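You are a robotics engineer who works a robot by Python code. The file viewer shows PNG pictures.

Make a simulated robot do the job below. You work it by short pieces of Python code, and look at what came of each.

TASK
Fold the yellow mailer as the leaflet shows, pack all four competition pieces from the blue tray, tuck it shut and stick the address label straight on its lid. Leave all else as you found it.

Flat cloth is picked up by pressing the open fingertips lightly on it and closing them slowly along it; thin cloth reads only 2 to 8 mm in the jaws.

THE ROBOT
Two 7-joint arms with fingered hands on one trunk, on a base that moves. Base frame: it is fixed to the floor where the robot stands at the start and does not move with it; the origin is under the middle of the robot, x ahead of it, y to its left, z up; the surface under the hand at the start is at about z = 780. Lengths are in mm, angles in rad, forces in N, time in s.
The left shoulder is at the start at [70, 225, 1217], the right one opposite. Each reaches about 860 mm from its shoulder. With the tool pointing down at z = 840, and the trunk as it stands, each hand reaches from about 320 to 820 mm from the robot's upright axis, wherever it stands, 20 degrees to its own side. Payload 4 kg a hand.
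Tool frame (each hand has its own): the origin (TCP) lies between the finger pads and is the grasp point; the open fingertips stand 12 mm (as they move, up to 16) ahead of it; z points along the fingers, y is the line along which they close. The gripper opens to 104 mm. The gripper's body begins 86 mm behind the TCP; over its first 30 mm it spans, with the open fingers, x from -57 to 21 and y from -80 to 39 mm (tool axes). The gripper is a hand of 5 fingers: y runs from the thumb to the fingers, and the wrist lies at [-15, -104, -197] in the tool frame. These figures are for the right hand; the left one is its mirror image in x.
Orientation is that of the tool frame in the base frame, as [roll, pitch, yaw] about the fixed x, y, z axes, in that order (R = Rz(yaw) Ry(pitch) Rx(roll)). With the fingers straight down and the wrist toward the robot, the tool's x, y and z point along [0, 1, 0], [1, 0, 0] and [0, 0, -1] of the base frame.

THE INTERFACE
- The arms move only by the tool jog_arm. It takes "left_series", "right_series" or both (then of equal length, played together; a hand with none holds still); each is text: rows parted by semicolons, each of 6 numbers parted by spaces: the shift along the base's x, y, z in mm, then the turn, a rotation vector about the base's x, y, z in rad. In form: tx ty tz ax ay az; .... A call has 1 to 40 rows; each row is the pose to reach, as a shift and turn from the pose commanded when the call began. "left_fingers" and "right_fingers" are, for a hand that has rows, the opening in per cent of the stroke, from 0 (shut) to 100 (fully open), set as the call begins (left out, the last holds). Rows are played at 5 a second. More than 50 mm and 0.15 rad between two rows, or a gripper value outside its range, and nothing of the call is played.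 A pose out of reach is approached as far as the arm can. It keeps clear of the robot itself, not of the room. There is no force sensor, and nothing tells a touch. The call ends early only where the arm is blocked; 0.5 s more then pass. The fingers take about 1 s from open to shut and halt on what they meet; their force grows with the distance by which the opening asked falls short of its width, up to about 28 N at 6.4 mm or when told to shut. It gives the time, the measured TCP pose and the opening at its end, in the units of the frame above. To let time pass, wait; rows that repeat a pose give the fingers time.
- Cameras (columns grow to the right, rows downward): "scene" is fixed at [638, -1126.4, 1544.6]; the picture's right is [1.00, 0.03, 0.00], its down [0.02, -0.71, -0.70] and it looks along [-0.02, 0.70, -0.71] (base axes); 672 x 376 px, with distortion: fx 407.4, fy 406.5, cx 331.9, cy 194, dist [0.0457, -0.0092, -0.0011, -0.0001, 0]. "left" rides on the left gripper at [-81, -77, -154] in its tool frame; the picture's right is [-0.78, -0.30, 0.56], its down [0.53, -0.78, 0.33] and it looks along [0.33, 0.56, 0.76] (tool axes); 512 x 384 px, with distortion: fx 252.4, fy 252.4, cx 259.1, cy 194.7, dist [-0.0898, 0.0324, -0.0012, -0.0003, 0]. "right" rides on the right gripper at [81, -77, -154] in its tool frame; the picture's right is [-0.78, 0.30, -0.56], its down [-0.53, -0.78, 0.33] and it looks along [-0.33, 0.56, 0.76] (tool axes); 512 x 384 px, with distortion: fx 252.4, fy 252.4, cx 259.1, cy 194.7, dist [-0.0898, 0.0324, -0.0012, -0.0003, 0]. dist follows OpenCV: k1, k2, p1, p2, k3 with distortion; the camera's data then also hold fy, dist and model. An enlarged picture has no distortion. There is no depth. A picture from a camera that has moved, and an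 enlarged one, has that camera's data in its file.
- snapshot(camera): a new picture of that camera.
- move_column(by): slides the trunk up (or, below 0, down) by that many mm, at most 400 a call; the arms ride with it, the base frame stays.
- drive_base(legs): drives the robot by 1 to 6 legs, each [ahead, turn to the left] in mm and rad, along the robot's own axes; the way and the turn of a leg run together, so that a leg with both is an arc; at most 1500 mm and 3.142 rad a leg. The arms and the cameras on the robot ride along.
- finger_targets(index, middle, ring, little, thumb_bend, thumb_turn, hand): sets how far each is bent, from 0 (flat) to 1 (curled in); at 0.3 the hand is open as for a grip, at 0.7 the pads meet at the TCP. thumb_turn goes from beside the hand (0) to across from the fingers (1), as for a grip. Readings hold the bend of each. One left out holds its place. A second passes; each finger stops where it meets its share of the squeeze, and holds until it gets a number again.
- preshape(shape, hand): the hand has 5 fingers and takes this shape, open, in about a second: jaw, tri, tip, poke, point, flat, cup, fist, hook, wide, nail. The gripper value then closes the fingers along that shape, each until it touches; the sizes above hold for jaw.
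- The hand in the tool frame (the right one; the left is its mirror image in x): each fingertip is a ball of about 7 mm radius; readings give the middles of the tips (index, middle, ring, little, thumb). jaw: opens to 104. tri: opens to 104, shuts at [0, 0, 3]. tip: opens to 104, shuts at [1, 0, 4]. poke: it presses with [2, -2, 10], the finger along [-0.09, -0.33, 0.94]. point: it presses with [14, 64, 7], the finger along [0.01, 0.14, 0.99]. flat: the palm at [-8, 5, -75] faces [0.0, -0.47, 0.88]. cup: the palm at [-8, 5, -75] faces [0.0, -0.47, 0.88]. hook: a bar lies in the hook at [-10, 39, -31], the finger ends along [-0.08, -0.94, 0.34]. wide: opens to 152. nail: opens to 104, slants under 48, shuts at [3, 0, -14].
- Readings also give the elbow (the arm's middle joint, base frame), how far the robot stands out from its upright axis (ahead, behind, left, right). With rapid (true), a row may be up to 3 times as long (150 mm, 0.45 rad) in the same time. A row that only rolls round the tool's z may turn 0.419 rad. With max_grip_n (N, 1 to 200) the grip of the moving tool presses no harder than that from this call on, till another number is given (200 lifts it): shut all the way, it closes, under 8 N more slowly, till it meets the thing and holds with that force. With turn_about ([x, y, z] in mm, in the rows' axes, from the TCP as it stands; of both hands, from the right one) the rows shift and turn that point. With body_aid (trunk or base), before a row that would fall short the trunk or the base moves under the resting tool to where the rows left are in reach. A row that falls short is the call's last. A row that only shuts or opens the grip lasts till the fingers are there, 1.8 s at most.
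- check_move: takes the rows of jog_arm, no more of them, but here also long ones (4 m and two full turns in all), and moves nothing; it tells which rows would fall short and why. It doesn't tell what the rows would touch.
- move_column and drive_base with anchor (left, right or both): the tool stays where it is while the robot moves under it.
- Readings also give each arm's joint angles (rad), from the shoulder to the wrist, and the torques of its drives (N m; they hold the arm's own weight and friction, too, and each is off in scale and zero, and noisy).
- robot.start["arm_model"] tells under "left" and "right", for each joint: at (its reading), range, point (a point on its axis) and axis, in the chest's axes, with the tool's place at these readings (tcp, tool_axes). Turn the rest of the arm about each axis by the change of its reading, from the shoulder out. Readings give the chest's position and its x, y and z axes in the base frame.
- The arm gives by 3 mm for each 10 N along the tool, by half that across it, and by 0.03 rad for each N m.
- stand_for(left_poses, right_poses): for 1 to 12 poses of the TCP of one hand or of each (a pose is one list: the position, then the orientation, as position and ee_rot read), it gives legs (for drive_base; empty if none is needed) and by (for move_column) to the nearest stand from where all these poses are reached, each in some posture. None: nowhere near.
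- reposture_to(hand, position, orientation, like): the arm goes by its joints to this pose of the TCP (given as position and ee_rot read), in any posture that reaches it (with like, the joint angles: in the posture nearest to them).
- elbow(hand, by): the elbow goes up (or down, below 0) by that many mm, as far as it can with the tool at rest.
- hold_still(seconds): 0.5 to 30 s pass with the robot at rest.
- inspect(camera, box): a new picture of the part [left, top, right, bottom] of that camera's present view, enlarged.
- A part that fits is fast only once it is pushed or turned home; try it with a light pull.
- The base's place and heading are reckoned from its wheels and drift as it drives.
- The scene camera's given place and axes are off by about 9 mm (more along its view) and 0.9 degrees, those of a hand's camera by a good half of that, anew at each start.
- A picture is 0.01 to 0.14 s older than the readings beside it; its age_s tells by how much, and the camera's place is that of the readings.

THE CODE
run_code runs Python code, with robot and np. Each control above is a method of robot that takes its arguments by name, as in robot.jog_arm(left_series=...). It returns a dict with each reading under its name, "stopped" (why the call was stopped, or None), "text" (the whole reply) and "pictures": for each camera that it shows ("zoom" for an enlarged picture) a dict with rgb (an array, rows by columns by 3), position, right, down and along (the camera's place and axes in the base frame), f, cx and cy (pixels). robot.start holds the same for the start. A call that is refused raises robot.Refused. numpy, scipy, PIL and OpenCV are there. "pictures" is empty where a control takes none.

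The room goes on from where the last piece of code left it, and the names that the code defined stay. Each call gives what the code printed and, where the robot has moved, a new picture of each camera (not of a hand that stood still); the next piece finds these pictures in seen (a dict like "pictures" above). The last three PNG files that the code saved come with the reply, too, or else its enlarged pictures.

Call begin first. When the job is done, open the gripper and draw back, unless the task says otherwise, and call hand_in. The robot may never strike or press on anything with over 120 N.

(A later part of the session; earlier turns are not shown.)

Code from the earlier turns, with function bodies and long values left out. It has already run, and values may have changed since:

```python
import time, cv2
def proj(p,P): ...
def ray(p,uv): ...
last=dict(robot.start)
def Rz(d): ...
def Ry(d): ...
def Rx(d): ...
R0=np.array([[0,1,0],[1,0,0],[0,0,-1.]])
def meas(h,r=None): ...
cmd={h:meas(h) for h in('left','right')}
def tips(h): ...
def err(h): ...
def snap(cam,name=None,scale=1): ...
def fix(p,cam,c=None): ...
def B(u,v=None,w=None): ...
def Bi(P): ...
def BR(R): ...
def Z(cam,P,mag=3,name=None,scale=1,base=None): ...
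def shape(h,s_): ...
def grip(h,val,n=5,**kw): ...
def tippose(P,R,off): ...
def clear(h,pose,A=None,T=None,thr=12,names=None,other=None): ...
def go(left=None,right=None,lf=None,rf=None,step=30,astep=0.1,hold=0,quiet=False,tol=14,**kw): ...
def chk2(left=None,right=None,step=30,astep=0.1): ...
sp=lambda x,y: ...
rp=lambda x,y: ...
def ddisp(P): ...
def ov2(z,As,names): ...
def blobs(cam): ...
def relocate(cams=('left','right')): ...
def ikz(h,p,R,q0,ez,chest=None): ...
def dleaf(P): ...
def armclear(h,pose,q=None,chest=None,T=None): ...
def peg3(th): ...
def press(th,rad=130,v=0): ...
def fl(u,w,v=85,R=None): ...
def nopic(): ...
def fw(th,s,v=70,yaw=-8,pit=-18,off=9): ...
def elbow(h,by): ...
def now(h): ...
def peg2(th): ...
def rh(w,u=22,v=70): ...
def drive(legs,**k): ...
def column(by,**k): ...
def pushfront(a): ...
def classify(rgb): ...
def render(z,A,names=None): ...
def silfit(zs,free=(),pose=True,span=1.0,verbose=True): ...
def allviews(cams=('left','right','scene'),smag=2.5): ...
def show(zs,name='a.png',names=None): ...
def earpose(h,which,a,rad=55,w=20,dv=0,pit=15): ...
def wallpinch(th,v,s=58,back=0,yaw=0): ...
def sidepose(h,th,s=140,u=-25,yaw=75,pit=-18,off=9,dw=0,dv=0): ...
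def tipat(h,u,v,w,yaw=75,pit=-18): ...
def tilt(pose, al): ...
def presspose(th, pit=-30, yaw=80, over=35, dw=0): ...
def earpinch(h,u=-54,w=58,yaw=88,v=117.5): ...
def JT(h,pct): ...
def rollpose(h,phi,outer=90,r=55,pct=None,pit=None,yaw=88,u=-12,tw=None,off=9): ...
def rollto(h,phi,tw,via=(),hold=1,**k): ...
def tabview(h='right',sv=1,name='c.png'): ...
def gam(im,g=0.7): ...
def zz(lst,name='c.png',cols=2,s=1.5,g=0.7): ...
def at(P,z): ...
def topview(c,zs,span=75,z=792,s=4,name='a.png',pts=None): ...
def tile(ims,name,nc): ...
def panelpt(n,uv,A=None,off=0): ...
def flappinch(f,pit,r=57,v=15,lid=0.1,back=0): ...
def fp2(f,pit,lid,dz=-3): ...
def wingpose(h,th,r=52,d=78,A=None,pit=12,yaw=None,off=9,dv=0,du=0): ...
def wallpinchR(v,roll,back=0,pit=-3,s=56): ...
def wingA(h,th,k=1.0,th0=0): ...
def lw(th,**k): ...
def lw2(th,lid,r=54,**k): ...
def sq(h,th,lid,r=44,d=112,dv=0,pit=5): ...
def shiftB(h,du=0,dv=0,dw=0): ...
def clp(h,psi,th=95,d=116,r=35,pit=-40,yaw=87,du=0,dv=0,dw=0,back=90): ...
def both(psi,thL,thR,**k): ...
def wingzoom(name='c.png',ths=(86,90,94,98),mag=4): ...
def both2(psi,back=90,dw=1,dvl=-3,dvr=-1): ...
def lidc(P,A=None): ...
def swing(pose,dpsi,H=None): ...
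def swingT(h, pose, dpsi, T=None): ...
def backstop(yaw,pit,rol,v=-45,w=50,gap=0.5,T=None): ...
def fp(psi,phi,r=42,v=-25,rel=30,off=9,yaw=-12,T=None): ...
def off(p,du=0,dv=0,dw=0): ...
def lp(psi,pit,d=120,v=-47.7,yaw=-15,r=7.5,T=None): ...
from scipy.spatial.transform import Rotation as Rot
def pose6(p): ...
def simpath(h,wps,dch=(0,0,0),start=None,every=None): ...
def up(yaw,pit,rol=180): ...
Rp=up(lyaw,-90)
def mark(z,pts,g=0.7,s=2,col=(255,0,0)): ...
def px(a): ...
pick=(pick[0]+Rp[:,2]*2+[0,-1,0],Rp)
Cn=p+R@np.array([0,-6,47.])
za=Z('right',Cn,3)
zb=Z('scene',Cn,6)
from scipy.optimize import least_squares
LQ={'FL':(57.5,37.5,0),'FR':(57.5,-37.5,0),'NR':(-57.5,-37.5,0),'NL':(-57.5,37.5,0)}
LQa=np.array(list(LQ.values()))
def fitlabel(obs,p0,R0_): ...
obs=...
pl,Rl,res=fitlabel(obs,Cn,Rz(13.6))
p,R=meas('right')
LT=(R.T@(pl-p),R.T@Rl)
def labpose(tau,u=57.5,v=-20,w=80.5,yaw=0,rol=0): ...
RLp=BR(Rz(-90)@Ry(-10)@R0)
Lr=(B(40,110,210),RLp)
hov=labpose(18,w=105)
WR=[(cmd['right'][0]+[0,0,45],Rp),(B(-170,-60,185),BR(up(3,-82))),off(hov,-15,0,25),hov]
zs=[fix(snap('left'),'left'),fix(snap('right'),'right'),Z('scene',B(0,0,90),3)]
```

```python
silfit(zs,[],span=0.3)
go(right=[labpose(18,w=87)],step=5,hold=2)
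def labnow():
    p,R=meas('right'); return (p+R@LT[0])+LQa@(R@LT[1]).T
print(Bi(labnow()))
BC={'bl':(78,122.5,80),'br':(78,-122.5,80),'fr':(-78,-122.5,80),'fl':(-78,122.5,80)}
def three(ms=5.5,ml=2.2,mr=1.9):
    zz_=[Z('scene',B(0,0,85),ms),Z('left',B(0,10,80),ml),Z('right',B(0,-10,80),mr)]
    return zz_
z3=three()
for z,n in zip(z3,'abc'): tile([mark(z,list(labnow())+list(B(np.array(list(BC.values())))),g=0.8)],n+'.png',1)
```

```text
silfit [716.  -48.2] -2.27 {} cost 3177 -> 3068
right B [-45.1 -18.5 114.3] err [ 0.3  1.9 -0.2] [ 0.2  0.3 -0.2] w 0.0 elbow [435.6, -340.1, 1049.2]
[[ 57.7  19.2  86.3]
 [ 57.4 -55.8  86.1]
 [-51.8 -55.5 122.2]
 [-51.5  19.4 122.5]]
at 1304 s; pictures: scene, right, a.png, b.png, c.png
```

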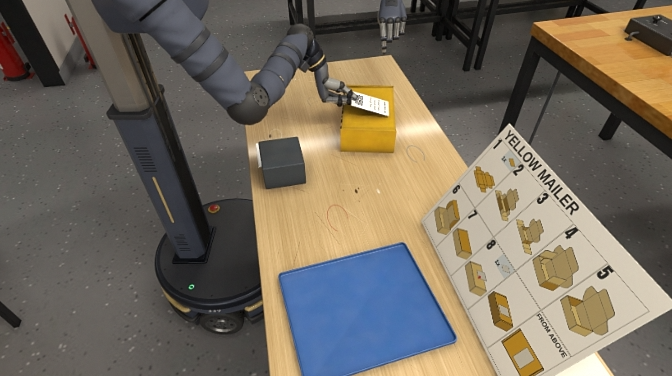

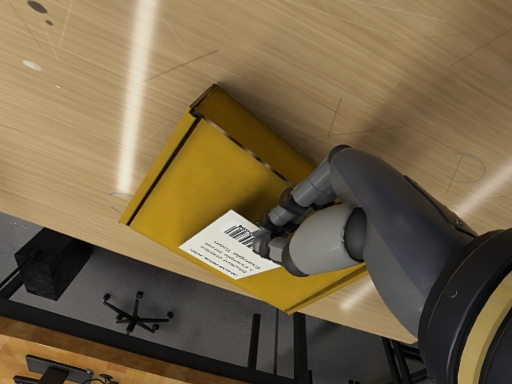

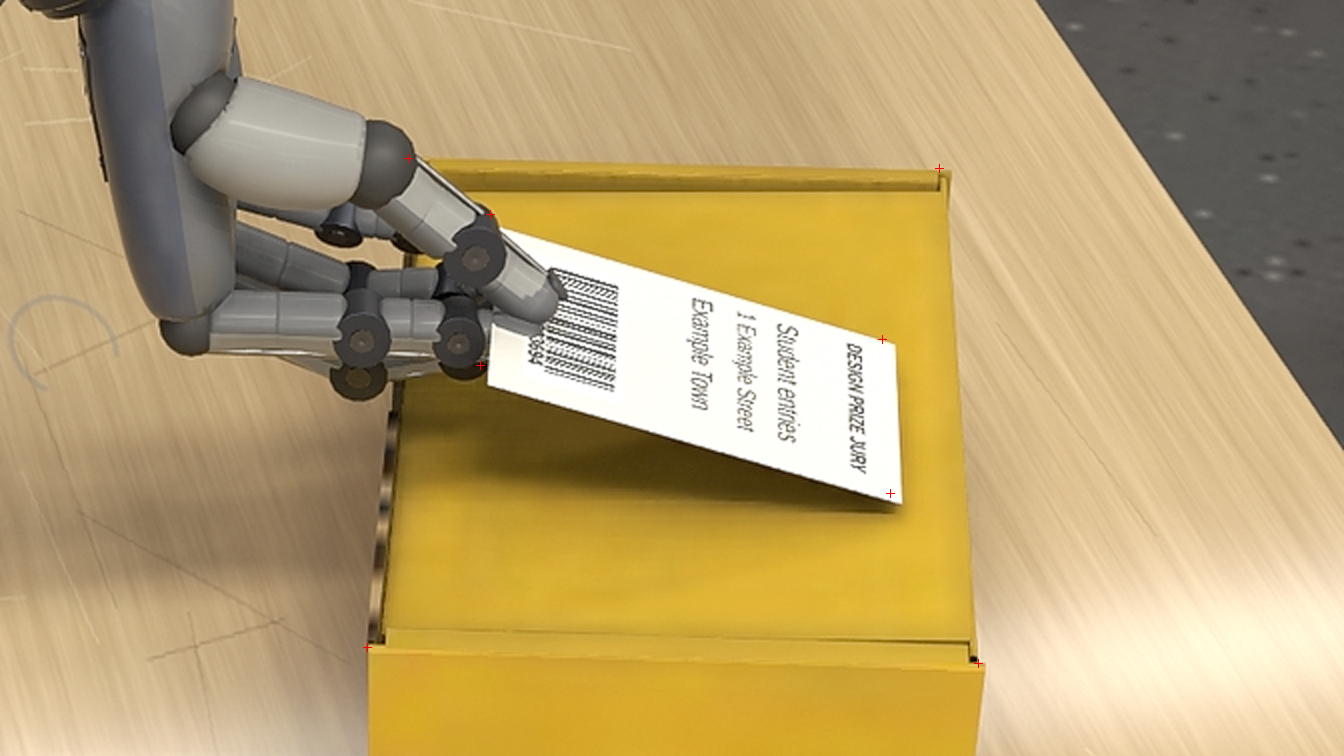

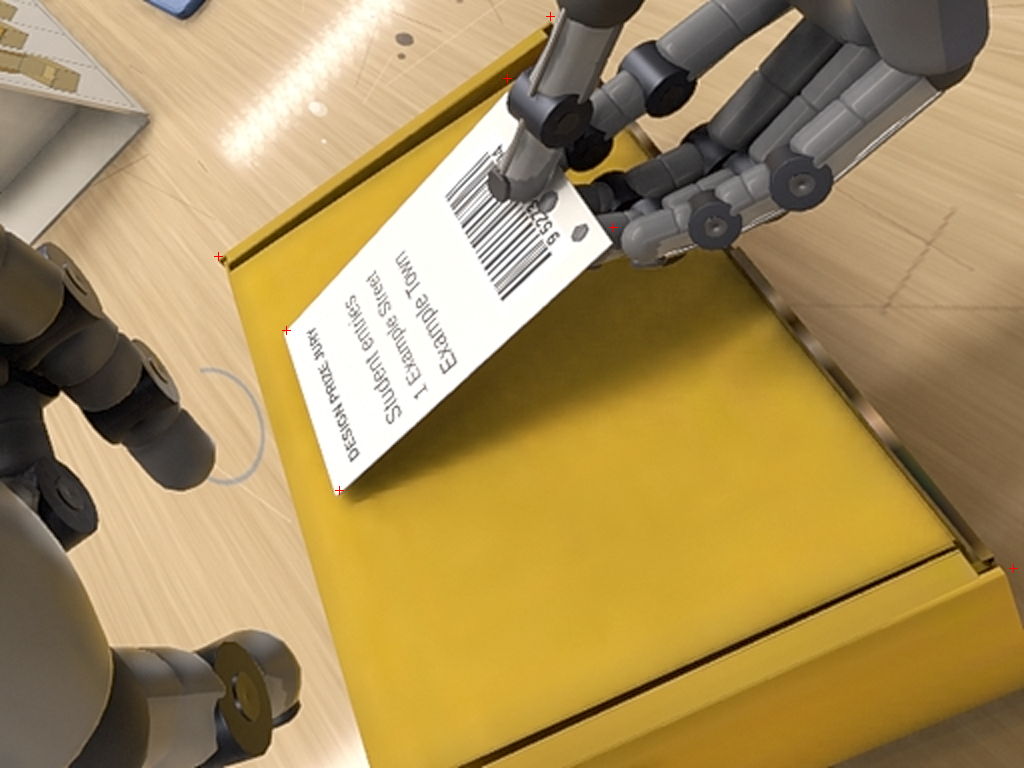

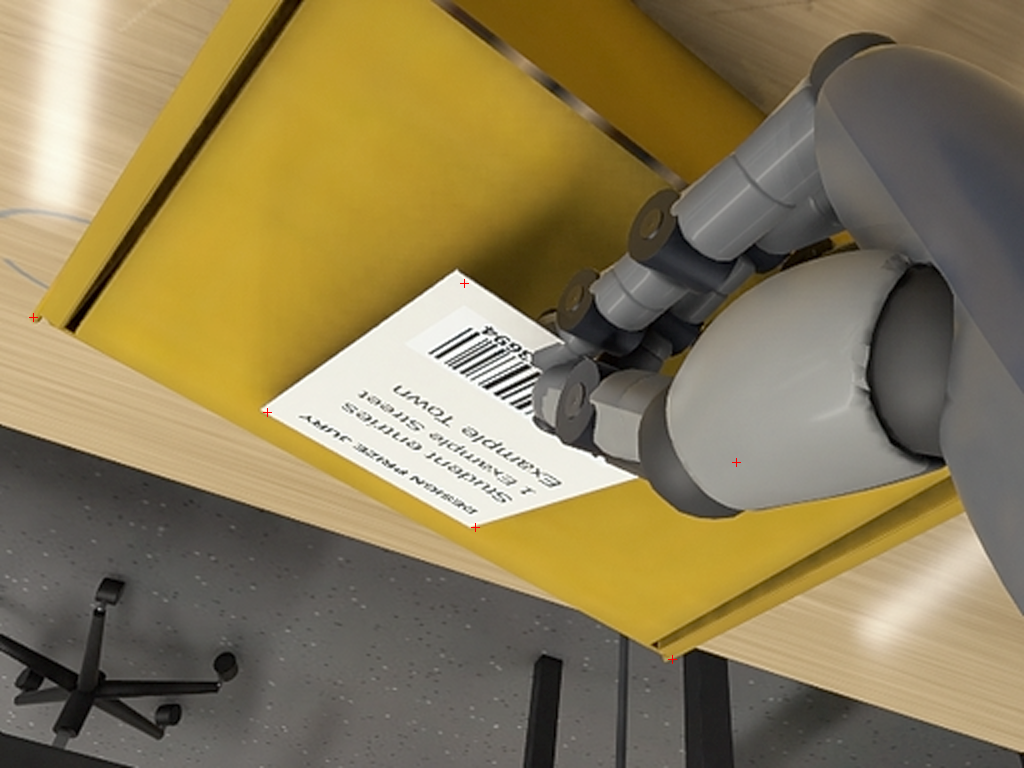

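```python
z3=three(5.5,1.7,1.5)
for z,n in zip(z3,'abc'): tile([gam(cv2.resize(z['rgb'],None,fx=2,fy=2,interpolation=cv2.INTER_CUBIC),0.8)],n+'.png',1)
def topB(z,w,s=4,u0=-100,u1=100,v0=-140,v1=140):
    U,V=np.meshgrid(np.arange(u1,u0,-1/s),np.arange(v1,v0,-1/s),indexing='ij')
    P=B(np.stack([U,V,np.full(U.shape,w)],-1).reshape(-1,3)); q=proj(z,P).reshape(U.shape+(2,)).astype(np.float32)
    im=np.ascontiguousarray(gam(cv2.remap(z['rgb'],q[...,0],q[...,1],cv2.INTER_CUBIC),0.8))
    def pt(u,v): return (int(round((v1-v)*s)),int(round((u1-u)*s)))
    cv2.rectangle(im,pt(78.5,122.5),pt(-78.5,-122.5),(255,0,0),1); cv2.rectangle(im,pt(57.5,17.5),pt(-57.5,-57.5),(0,0,255),1)
    return im
for z,n in zip(z3,'abc'): tile([topB(z,80.)],n+'.png',1)
```

```text
at 1304 s; pictures: a.png, b.png, c.png
```

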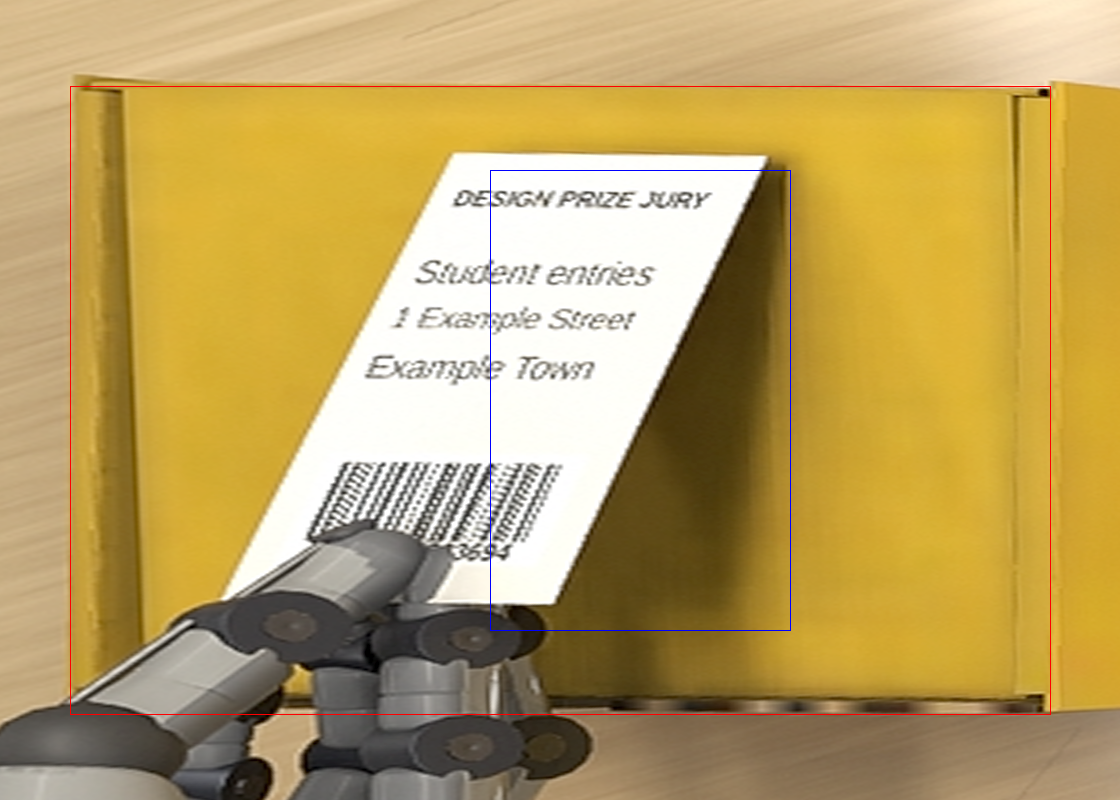

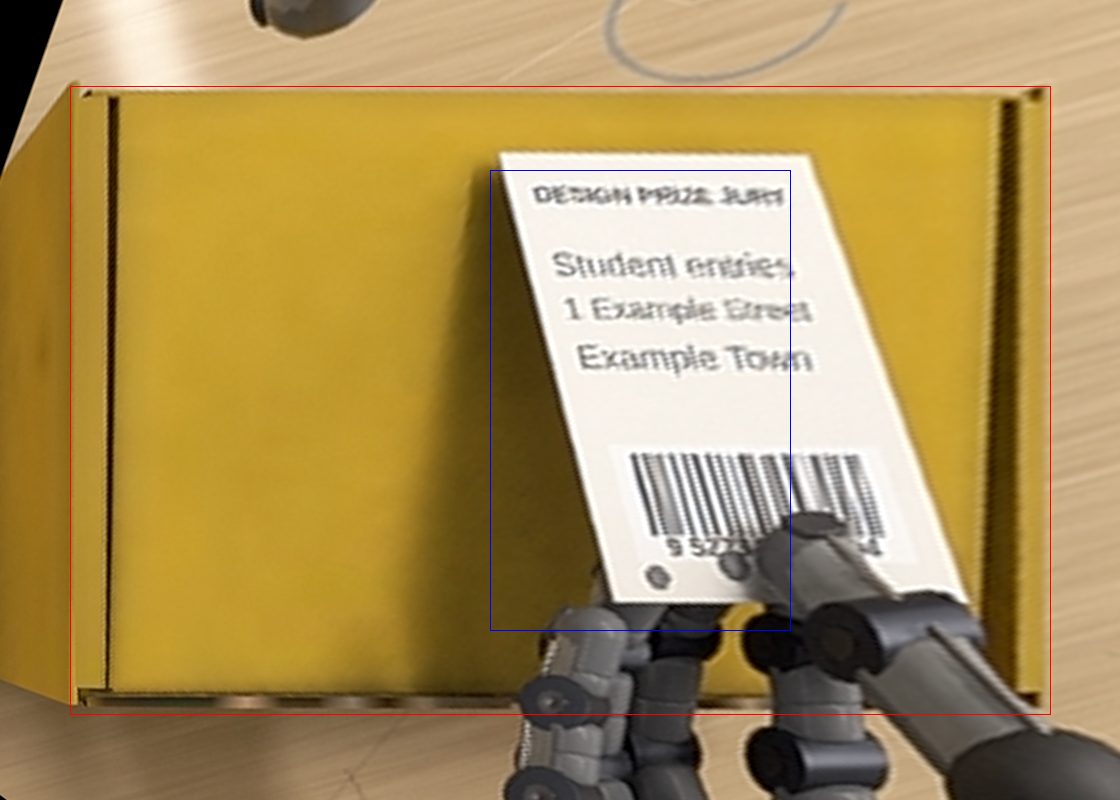

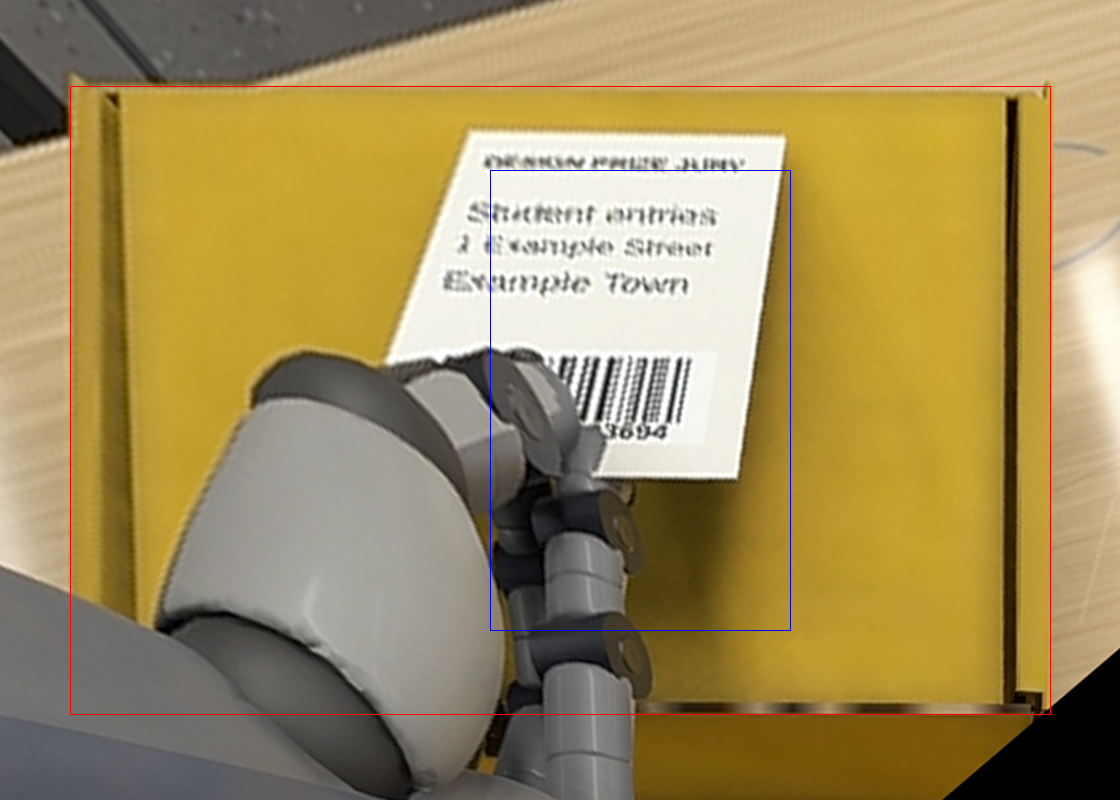

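```python
go(right=[shiftB('right',-1.5,0,0),shiftB('right',-1.5,0,-4.5)],step=2,hold=2)
TLp=np.array(last['left_fingertips']); mid=(TLp[0]+TLp[4])/2
RLp=BR(Rz(-90)@Ry(-1)@R0)
def lpress(u,v,w): return tippose(B(u,v,w),RLp,mid)
Wl=[lpress(50,-20,150),lpress(50,-20,100)]
for w in Wl: print(clear('left',w,T=TLp,thr=20,other=(meas('right'),None)), Bi(w[0]+TLp[[0,4]]@w[1].T).ravel())
print(chk2(left=Wl))
go(left=Wl,step=15,hold=1)
z3=three(5.5,1.7,1.5)
tile([topB(z3[0],80.)],'a.png',1); tile([topB(z3[2],80.)],'c.png',1)
zz([('left',B(40,-20,85),2.5),('scene',B(30,-20,90),6)],'b.png',2,1.5,0.8)
```

```text
right B [-45.1 -19.1 111.6] err [1.8 1.3 1.6] [ 0.2  0.3 -0.2] w 0.0 elbow [431.5, -337.6, 1049.1]
 [ 50.5 -42.3 149.9  49.5   2.3 150.1]
lid:thumb2 12- [ 50.5 -42.3  99.9  49.5   2.3 100.1]
every row is in reach
left B [ 49.4 -20.  104.4] err [-0.6  0.8  0.7] [-0.1  0.2  0.3] w 29.8 elbow [520.6, 177.1, 1171.1]
at 1308 s; pictures: scene, right, left, a.png, c.png, b.png
```

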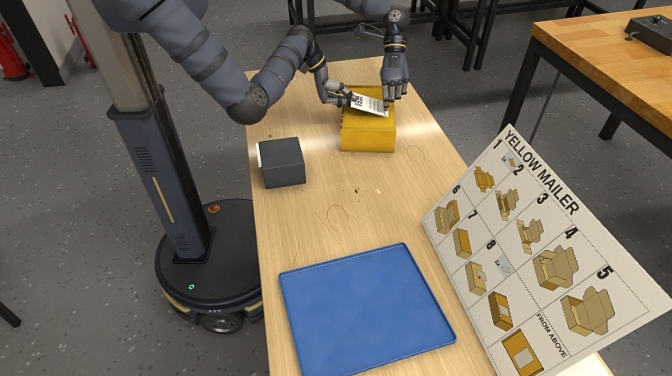

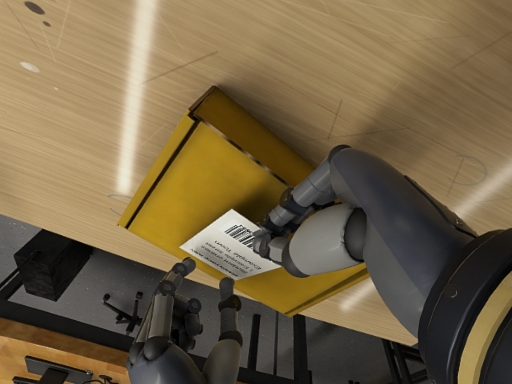

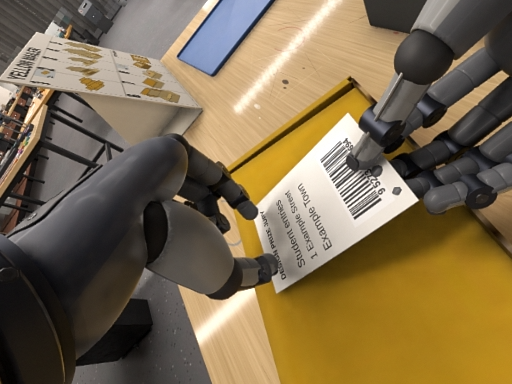

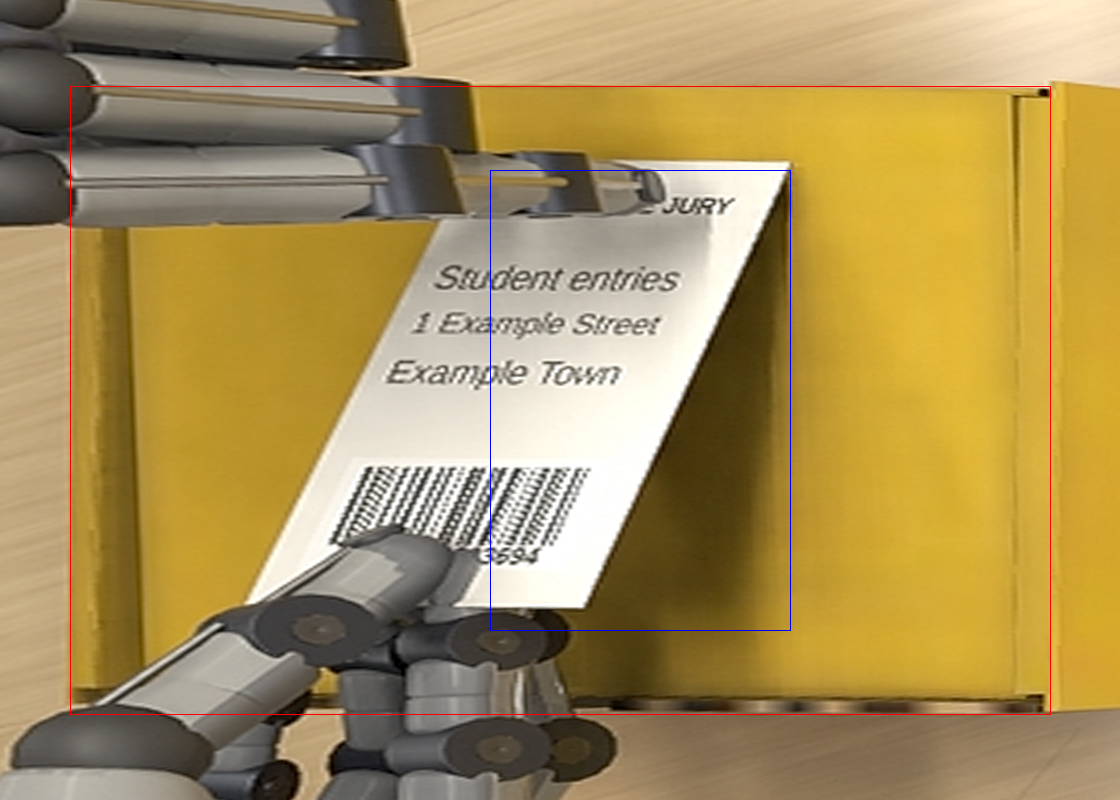

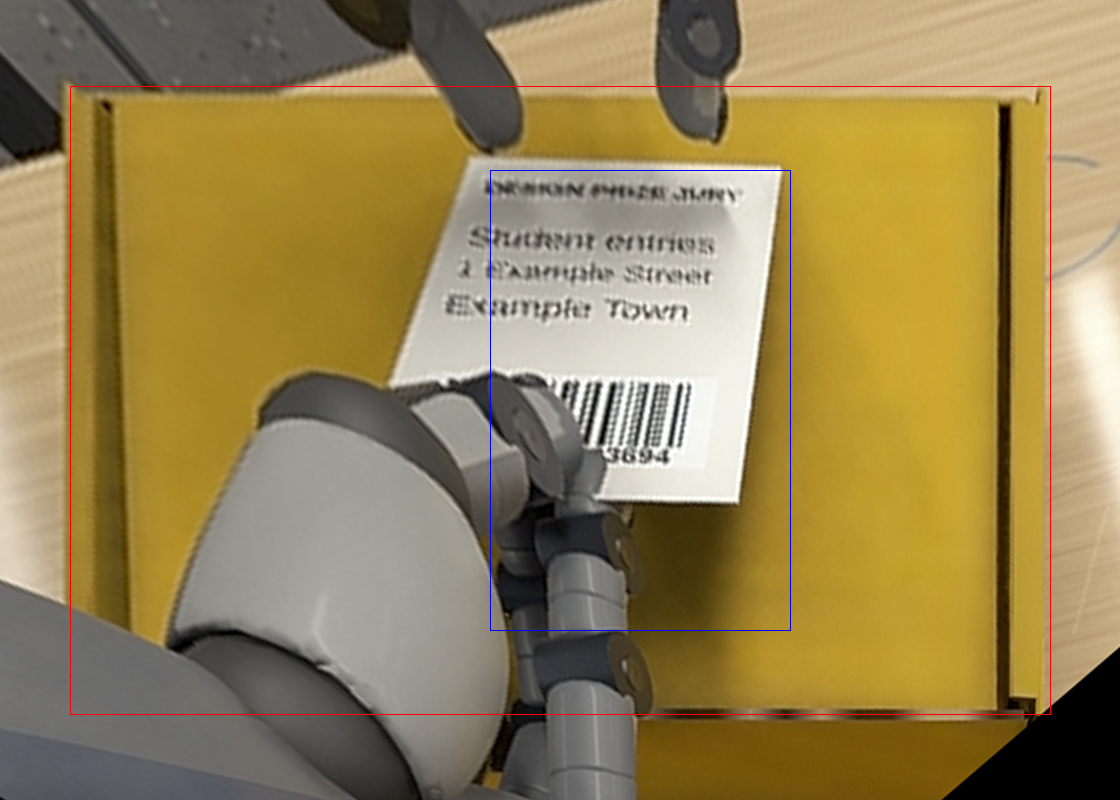

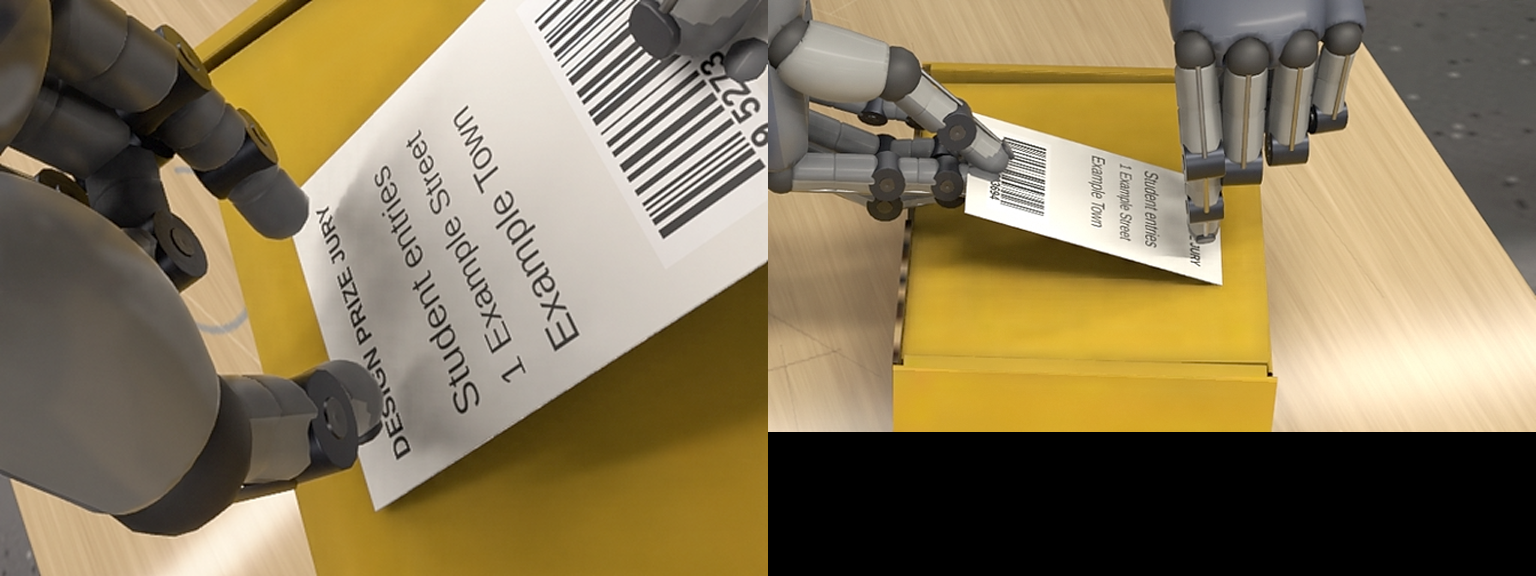

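```python
for w in (95,92.5,90.5,89):
    go(left=[lpress(48,-20,w)],step=3,hold=2,quiet=True); print(w,err('left')[0],Bi(tips('left'))[[0,4]].ravel(),err('right')[0])
z3=three(5.5,1.7,1.5)
tile([topB(z3[2],80.)],'c.png',1)
zz([('left',B(40,-20,85),2.5),('scene',B(30,-20,90),6),('right',B(45,-20,85),4)],'b.png',2,1.5,0.8)
```

```text
95 [0.2 1.7 1.9] [ 48.7 -40.6  96.9  47.6   4.   96.9] [1.9 1.2 1.4]
92.5 [ 0.1 -0.6  1.3] [ 48.7 -42.9  93.8  48.1   1.6  94.5] [1.9 1.2 1.3]
90.5 [-0.4 -0.4  2.6] [ 48.2 -42.8  93.1  47.3   2.4  93.4] [1.8 1.1 1.4]
89 [ 1.  -0.1  3. ] [ 49.6 -42.4  92.   50.    3.1  92. ] [1.7 1.2 1.4]
at 1312 s; pictures: scene, left, c.png, b.png
```

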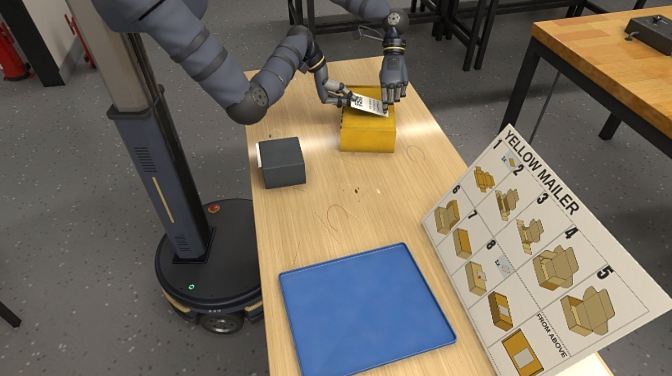

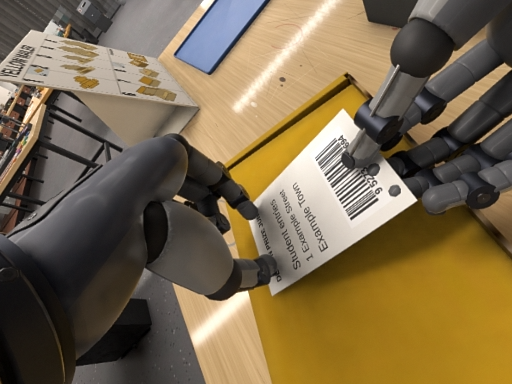

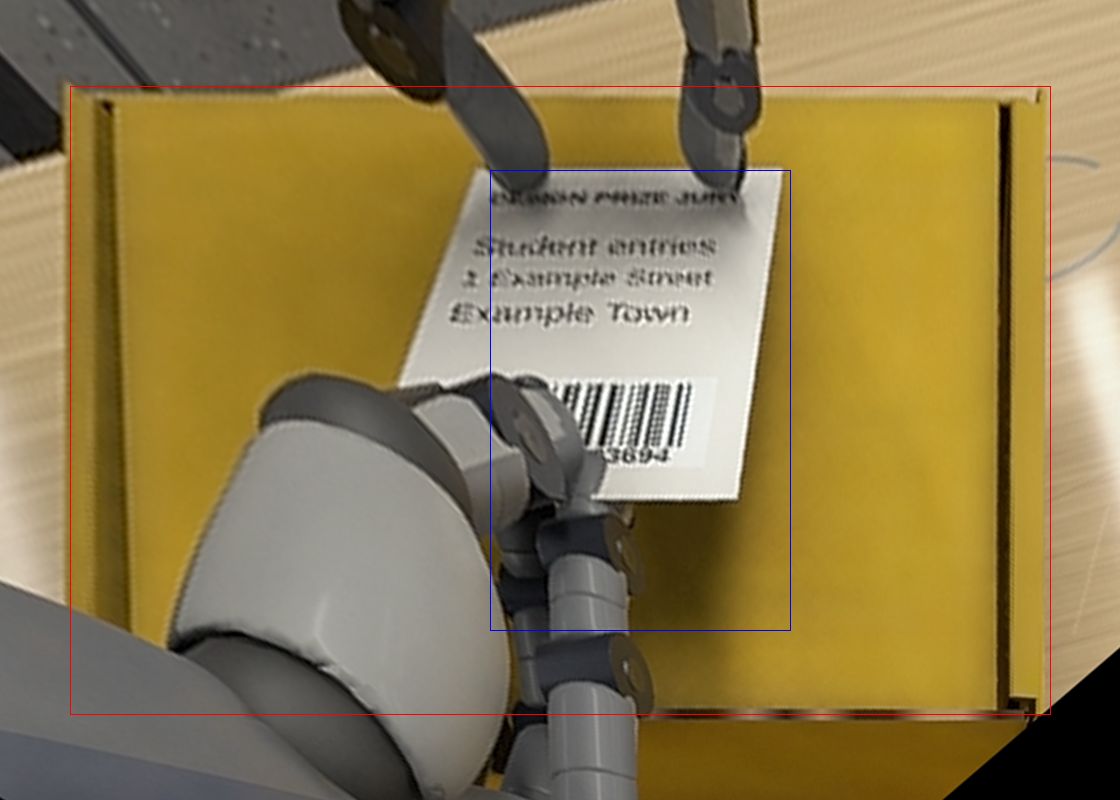

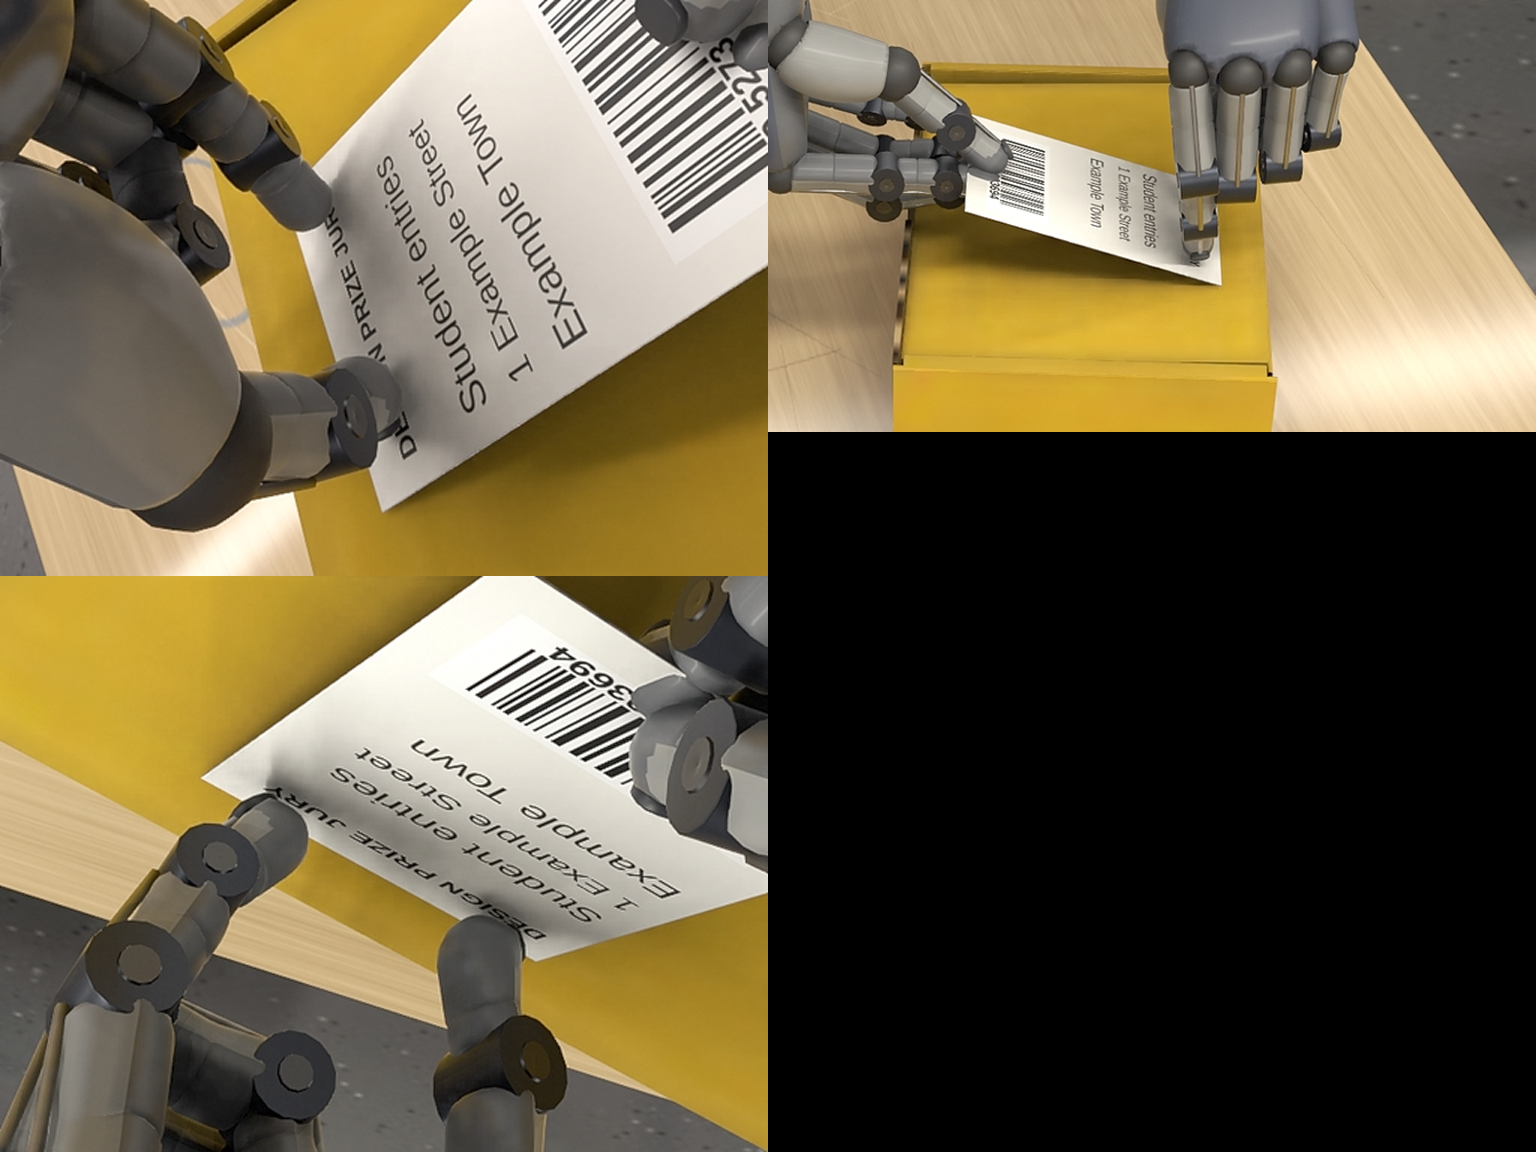

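```python
for pct in (8,12):
  for du,dw in ((0,0),(-6,-3),(-12,-6),(-20,-7),(-30,-7)):
    print(pct,du,dw,clear('right',off(meas('right'),du,0,dw),T=JT('right',pct),thr=15,names=['front','lid']))
go(left=[lpress(48,-20,88)],right=[cmd['right']],rf=10,hold=5)
print(last['right_fingertips'],Bi(tips('left'))[[0,4]].ravel())
z3=three(5.5,1.7,1.5)
tile([topB(z3[2],80.)],'c.png',1)
zz([('left',B(0,-20,100),1.6),('scene',B(0,-20,90),6),('right',B(-20,-20,105),3)],'b.png',2,1.5,0.8)
```

```text
8 0 0 front:middle1 3- | lid:middle1 5-
8 -6 -3 front:middle1 0- | lid:middle1 3-
8 -12 -6 front:middle1 -1+ | lid:middle1 0-
8 -20 -7 front:middle1 -2- | lid:middle1 3-
8 -30 -7 front:middle2 3- | lid:middle2 7-
12 0 0 front:middle1 2- | lid:middle1 4-
12 -6 -3 front:middle1 -2- | lid:middle1 1-
12 -12 -6 front:middle1 -3+ | lid:middle1 -2-
12 -20 -7 front:middle1 -3- | lid:middle2 1-
12 -30 -7 front:middle2 2- | lid:middle2 6-
left B [ 47.7 -21.7  96. ] err [-0.4 -0.8  4.3] [0.1 0.1 0.3] w 31.0 elbow [518.0, 173.2, 1163.8]
right B [-45.9 -20.6 110.7] err [ 0.9 -0.2  0.7] [ 0.3  0.2 -0.2] w 11.3 elbow [431.8, -339.7, 1049.9]
[[5.2, 12.9, 3.7], [-11.3, 11.7, 4.0], [-28.7, 12.8, 1.1], [-42.3, 14.8, -12.3], [0.8, -12.2, 3.0]] [ 48.2 -43.1  92.2  46.9   2.4  92.4]
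at 1313 s; pictures: scene, right, c.png, b.png
```

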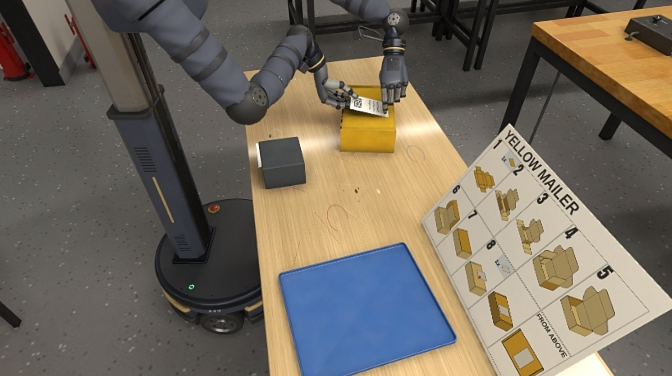

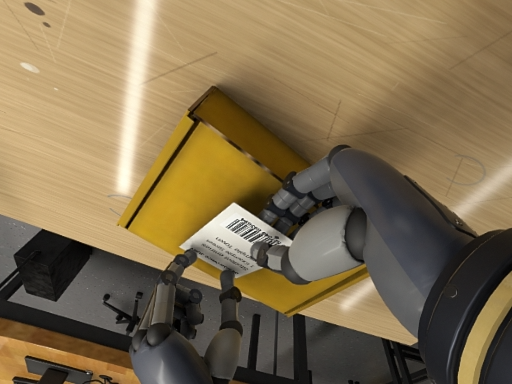

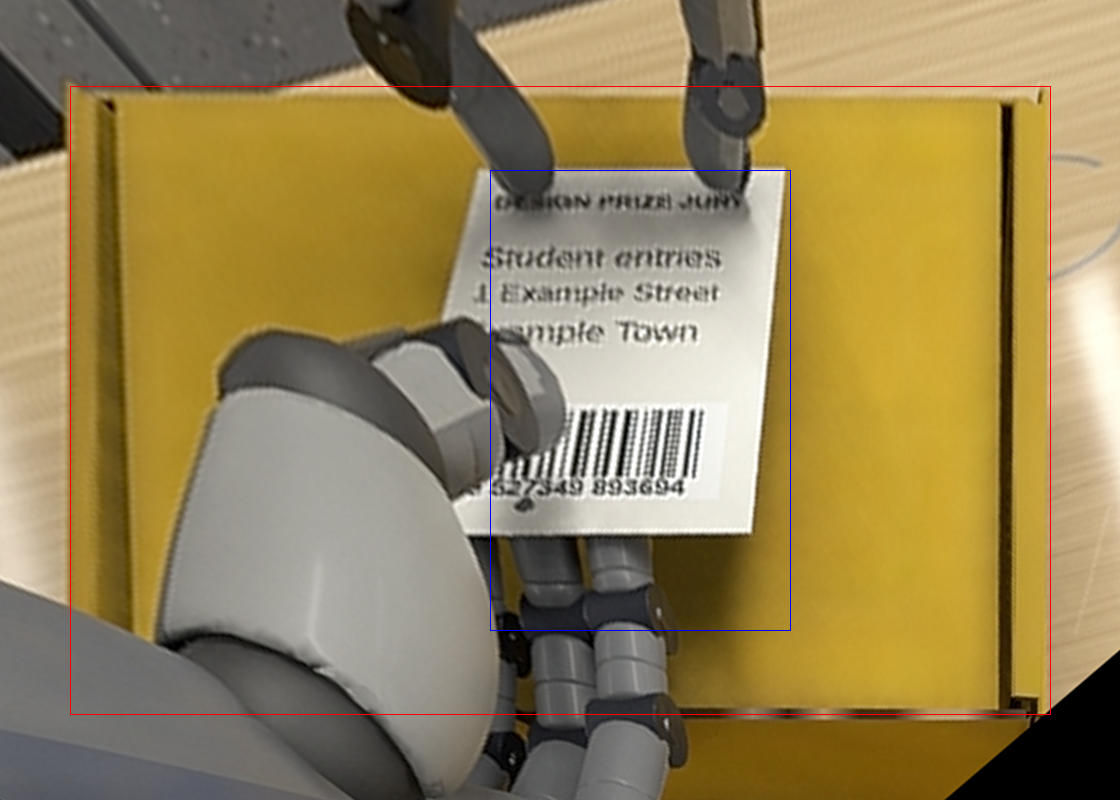

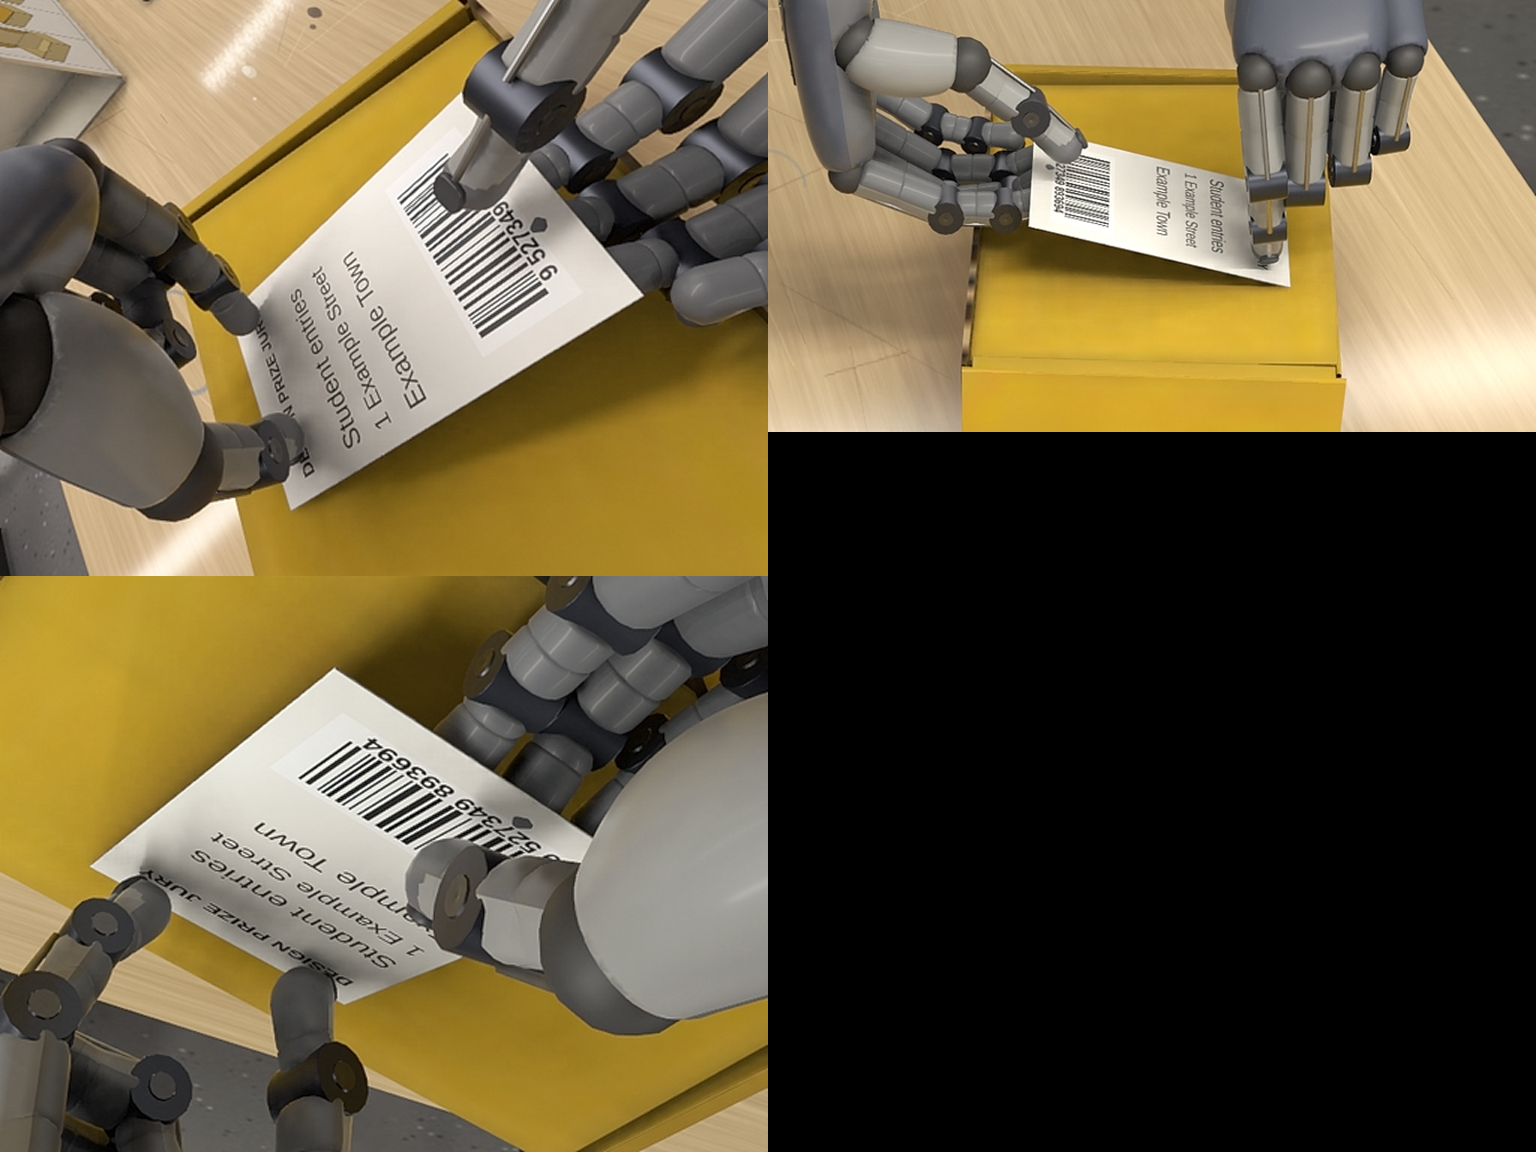

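```python
go(right=[shiftB('right',-8,0,0)],step=2,hold=1)
z=Z('right',B(0,-10,80),1.5); i1=topB(z,80.)
go(right=[shiftB('right',-8,0,-1)],step=2,hold=1)
z=Z('right',B(0,-10,80),1.5); i2=topB(z,80.)
tile([cv2.resize(i,None,fx=0.7,fy=0.7,interpolation=cv2.INTER_AREA) for i in (i1,i2)],'c.png',2)
print(err('left'),Bi(tips('left'))[[0,4]].ravel())
zz([('left',B(0,-20,100),1.6),('scene',B(0,-20,90),6)],'b.png',2,1.5,0.8)
```

```text
right B [-53.  -19.8 111. ] err [1.8 0.6 1. ] [ 0.3  0.2 -0.3] w 10.4 elbow [426.7, -342.0, 1049.0]
right B [-62.7 -19.5 109.6] err [0.2 1.  0.6] [ 0.2  0.3 -0.2] w 10.4 elbow [425.0, -342.8, 1045.0]
(array([-0.9, -0.5,  2. ]), array([0.1, 0.1, 0.3])) [ 47.7 -42.9  89.9  47.5   3.4  90.1]
at 1317 s; pictures: scene, right, c.png, b.png
```

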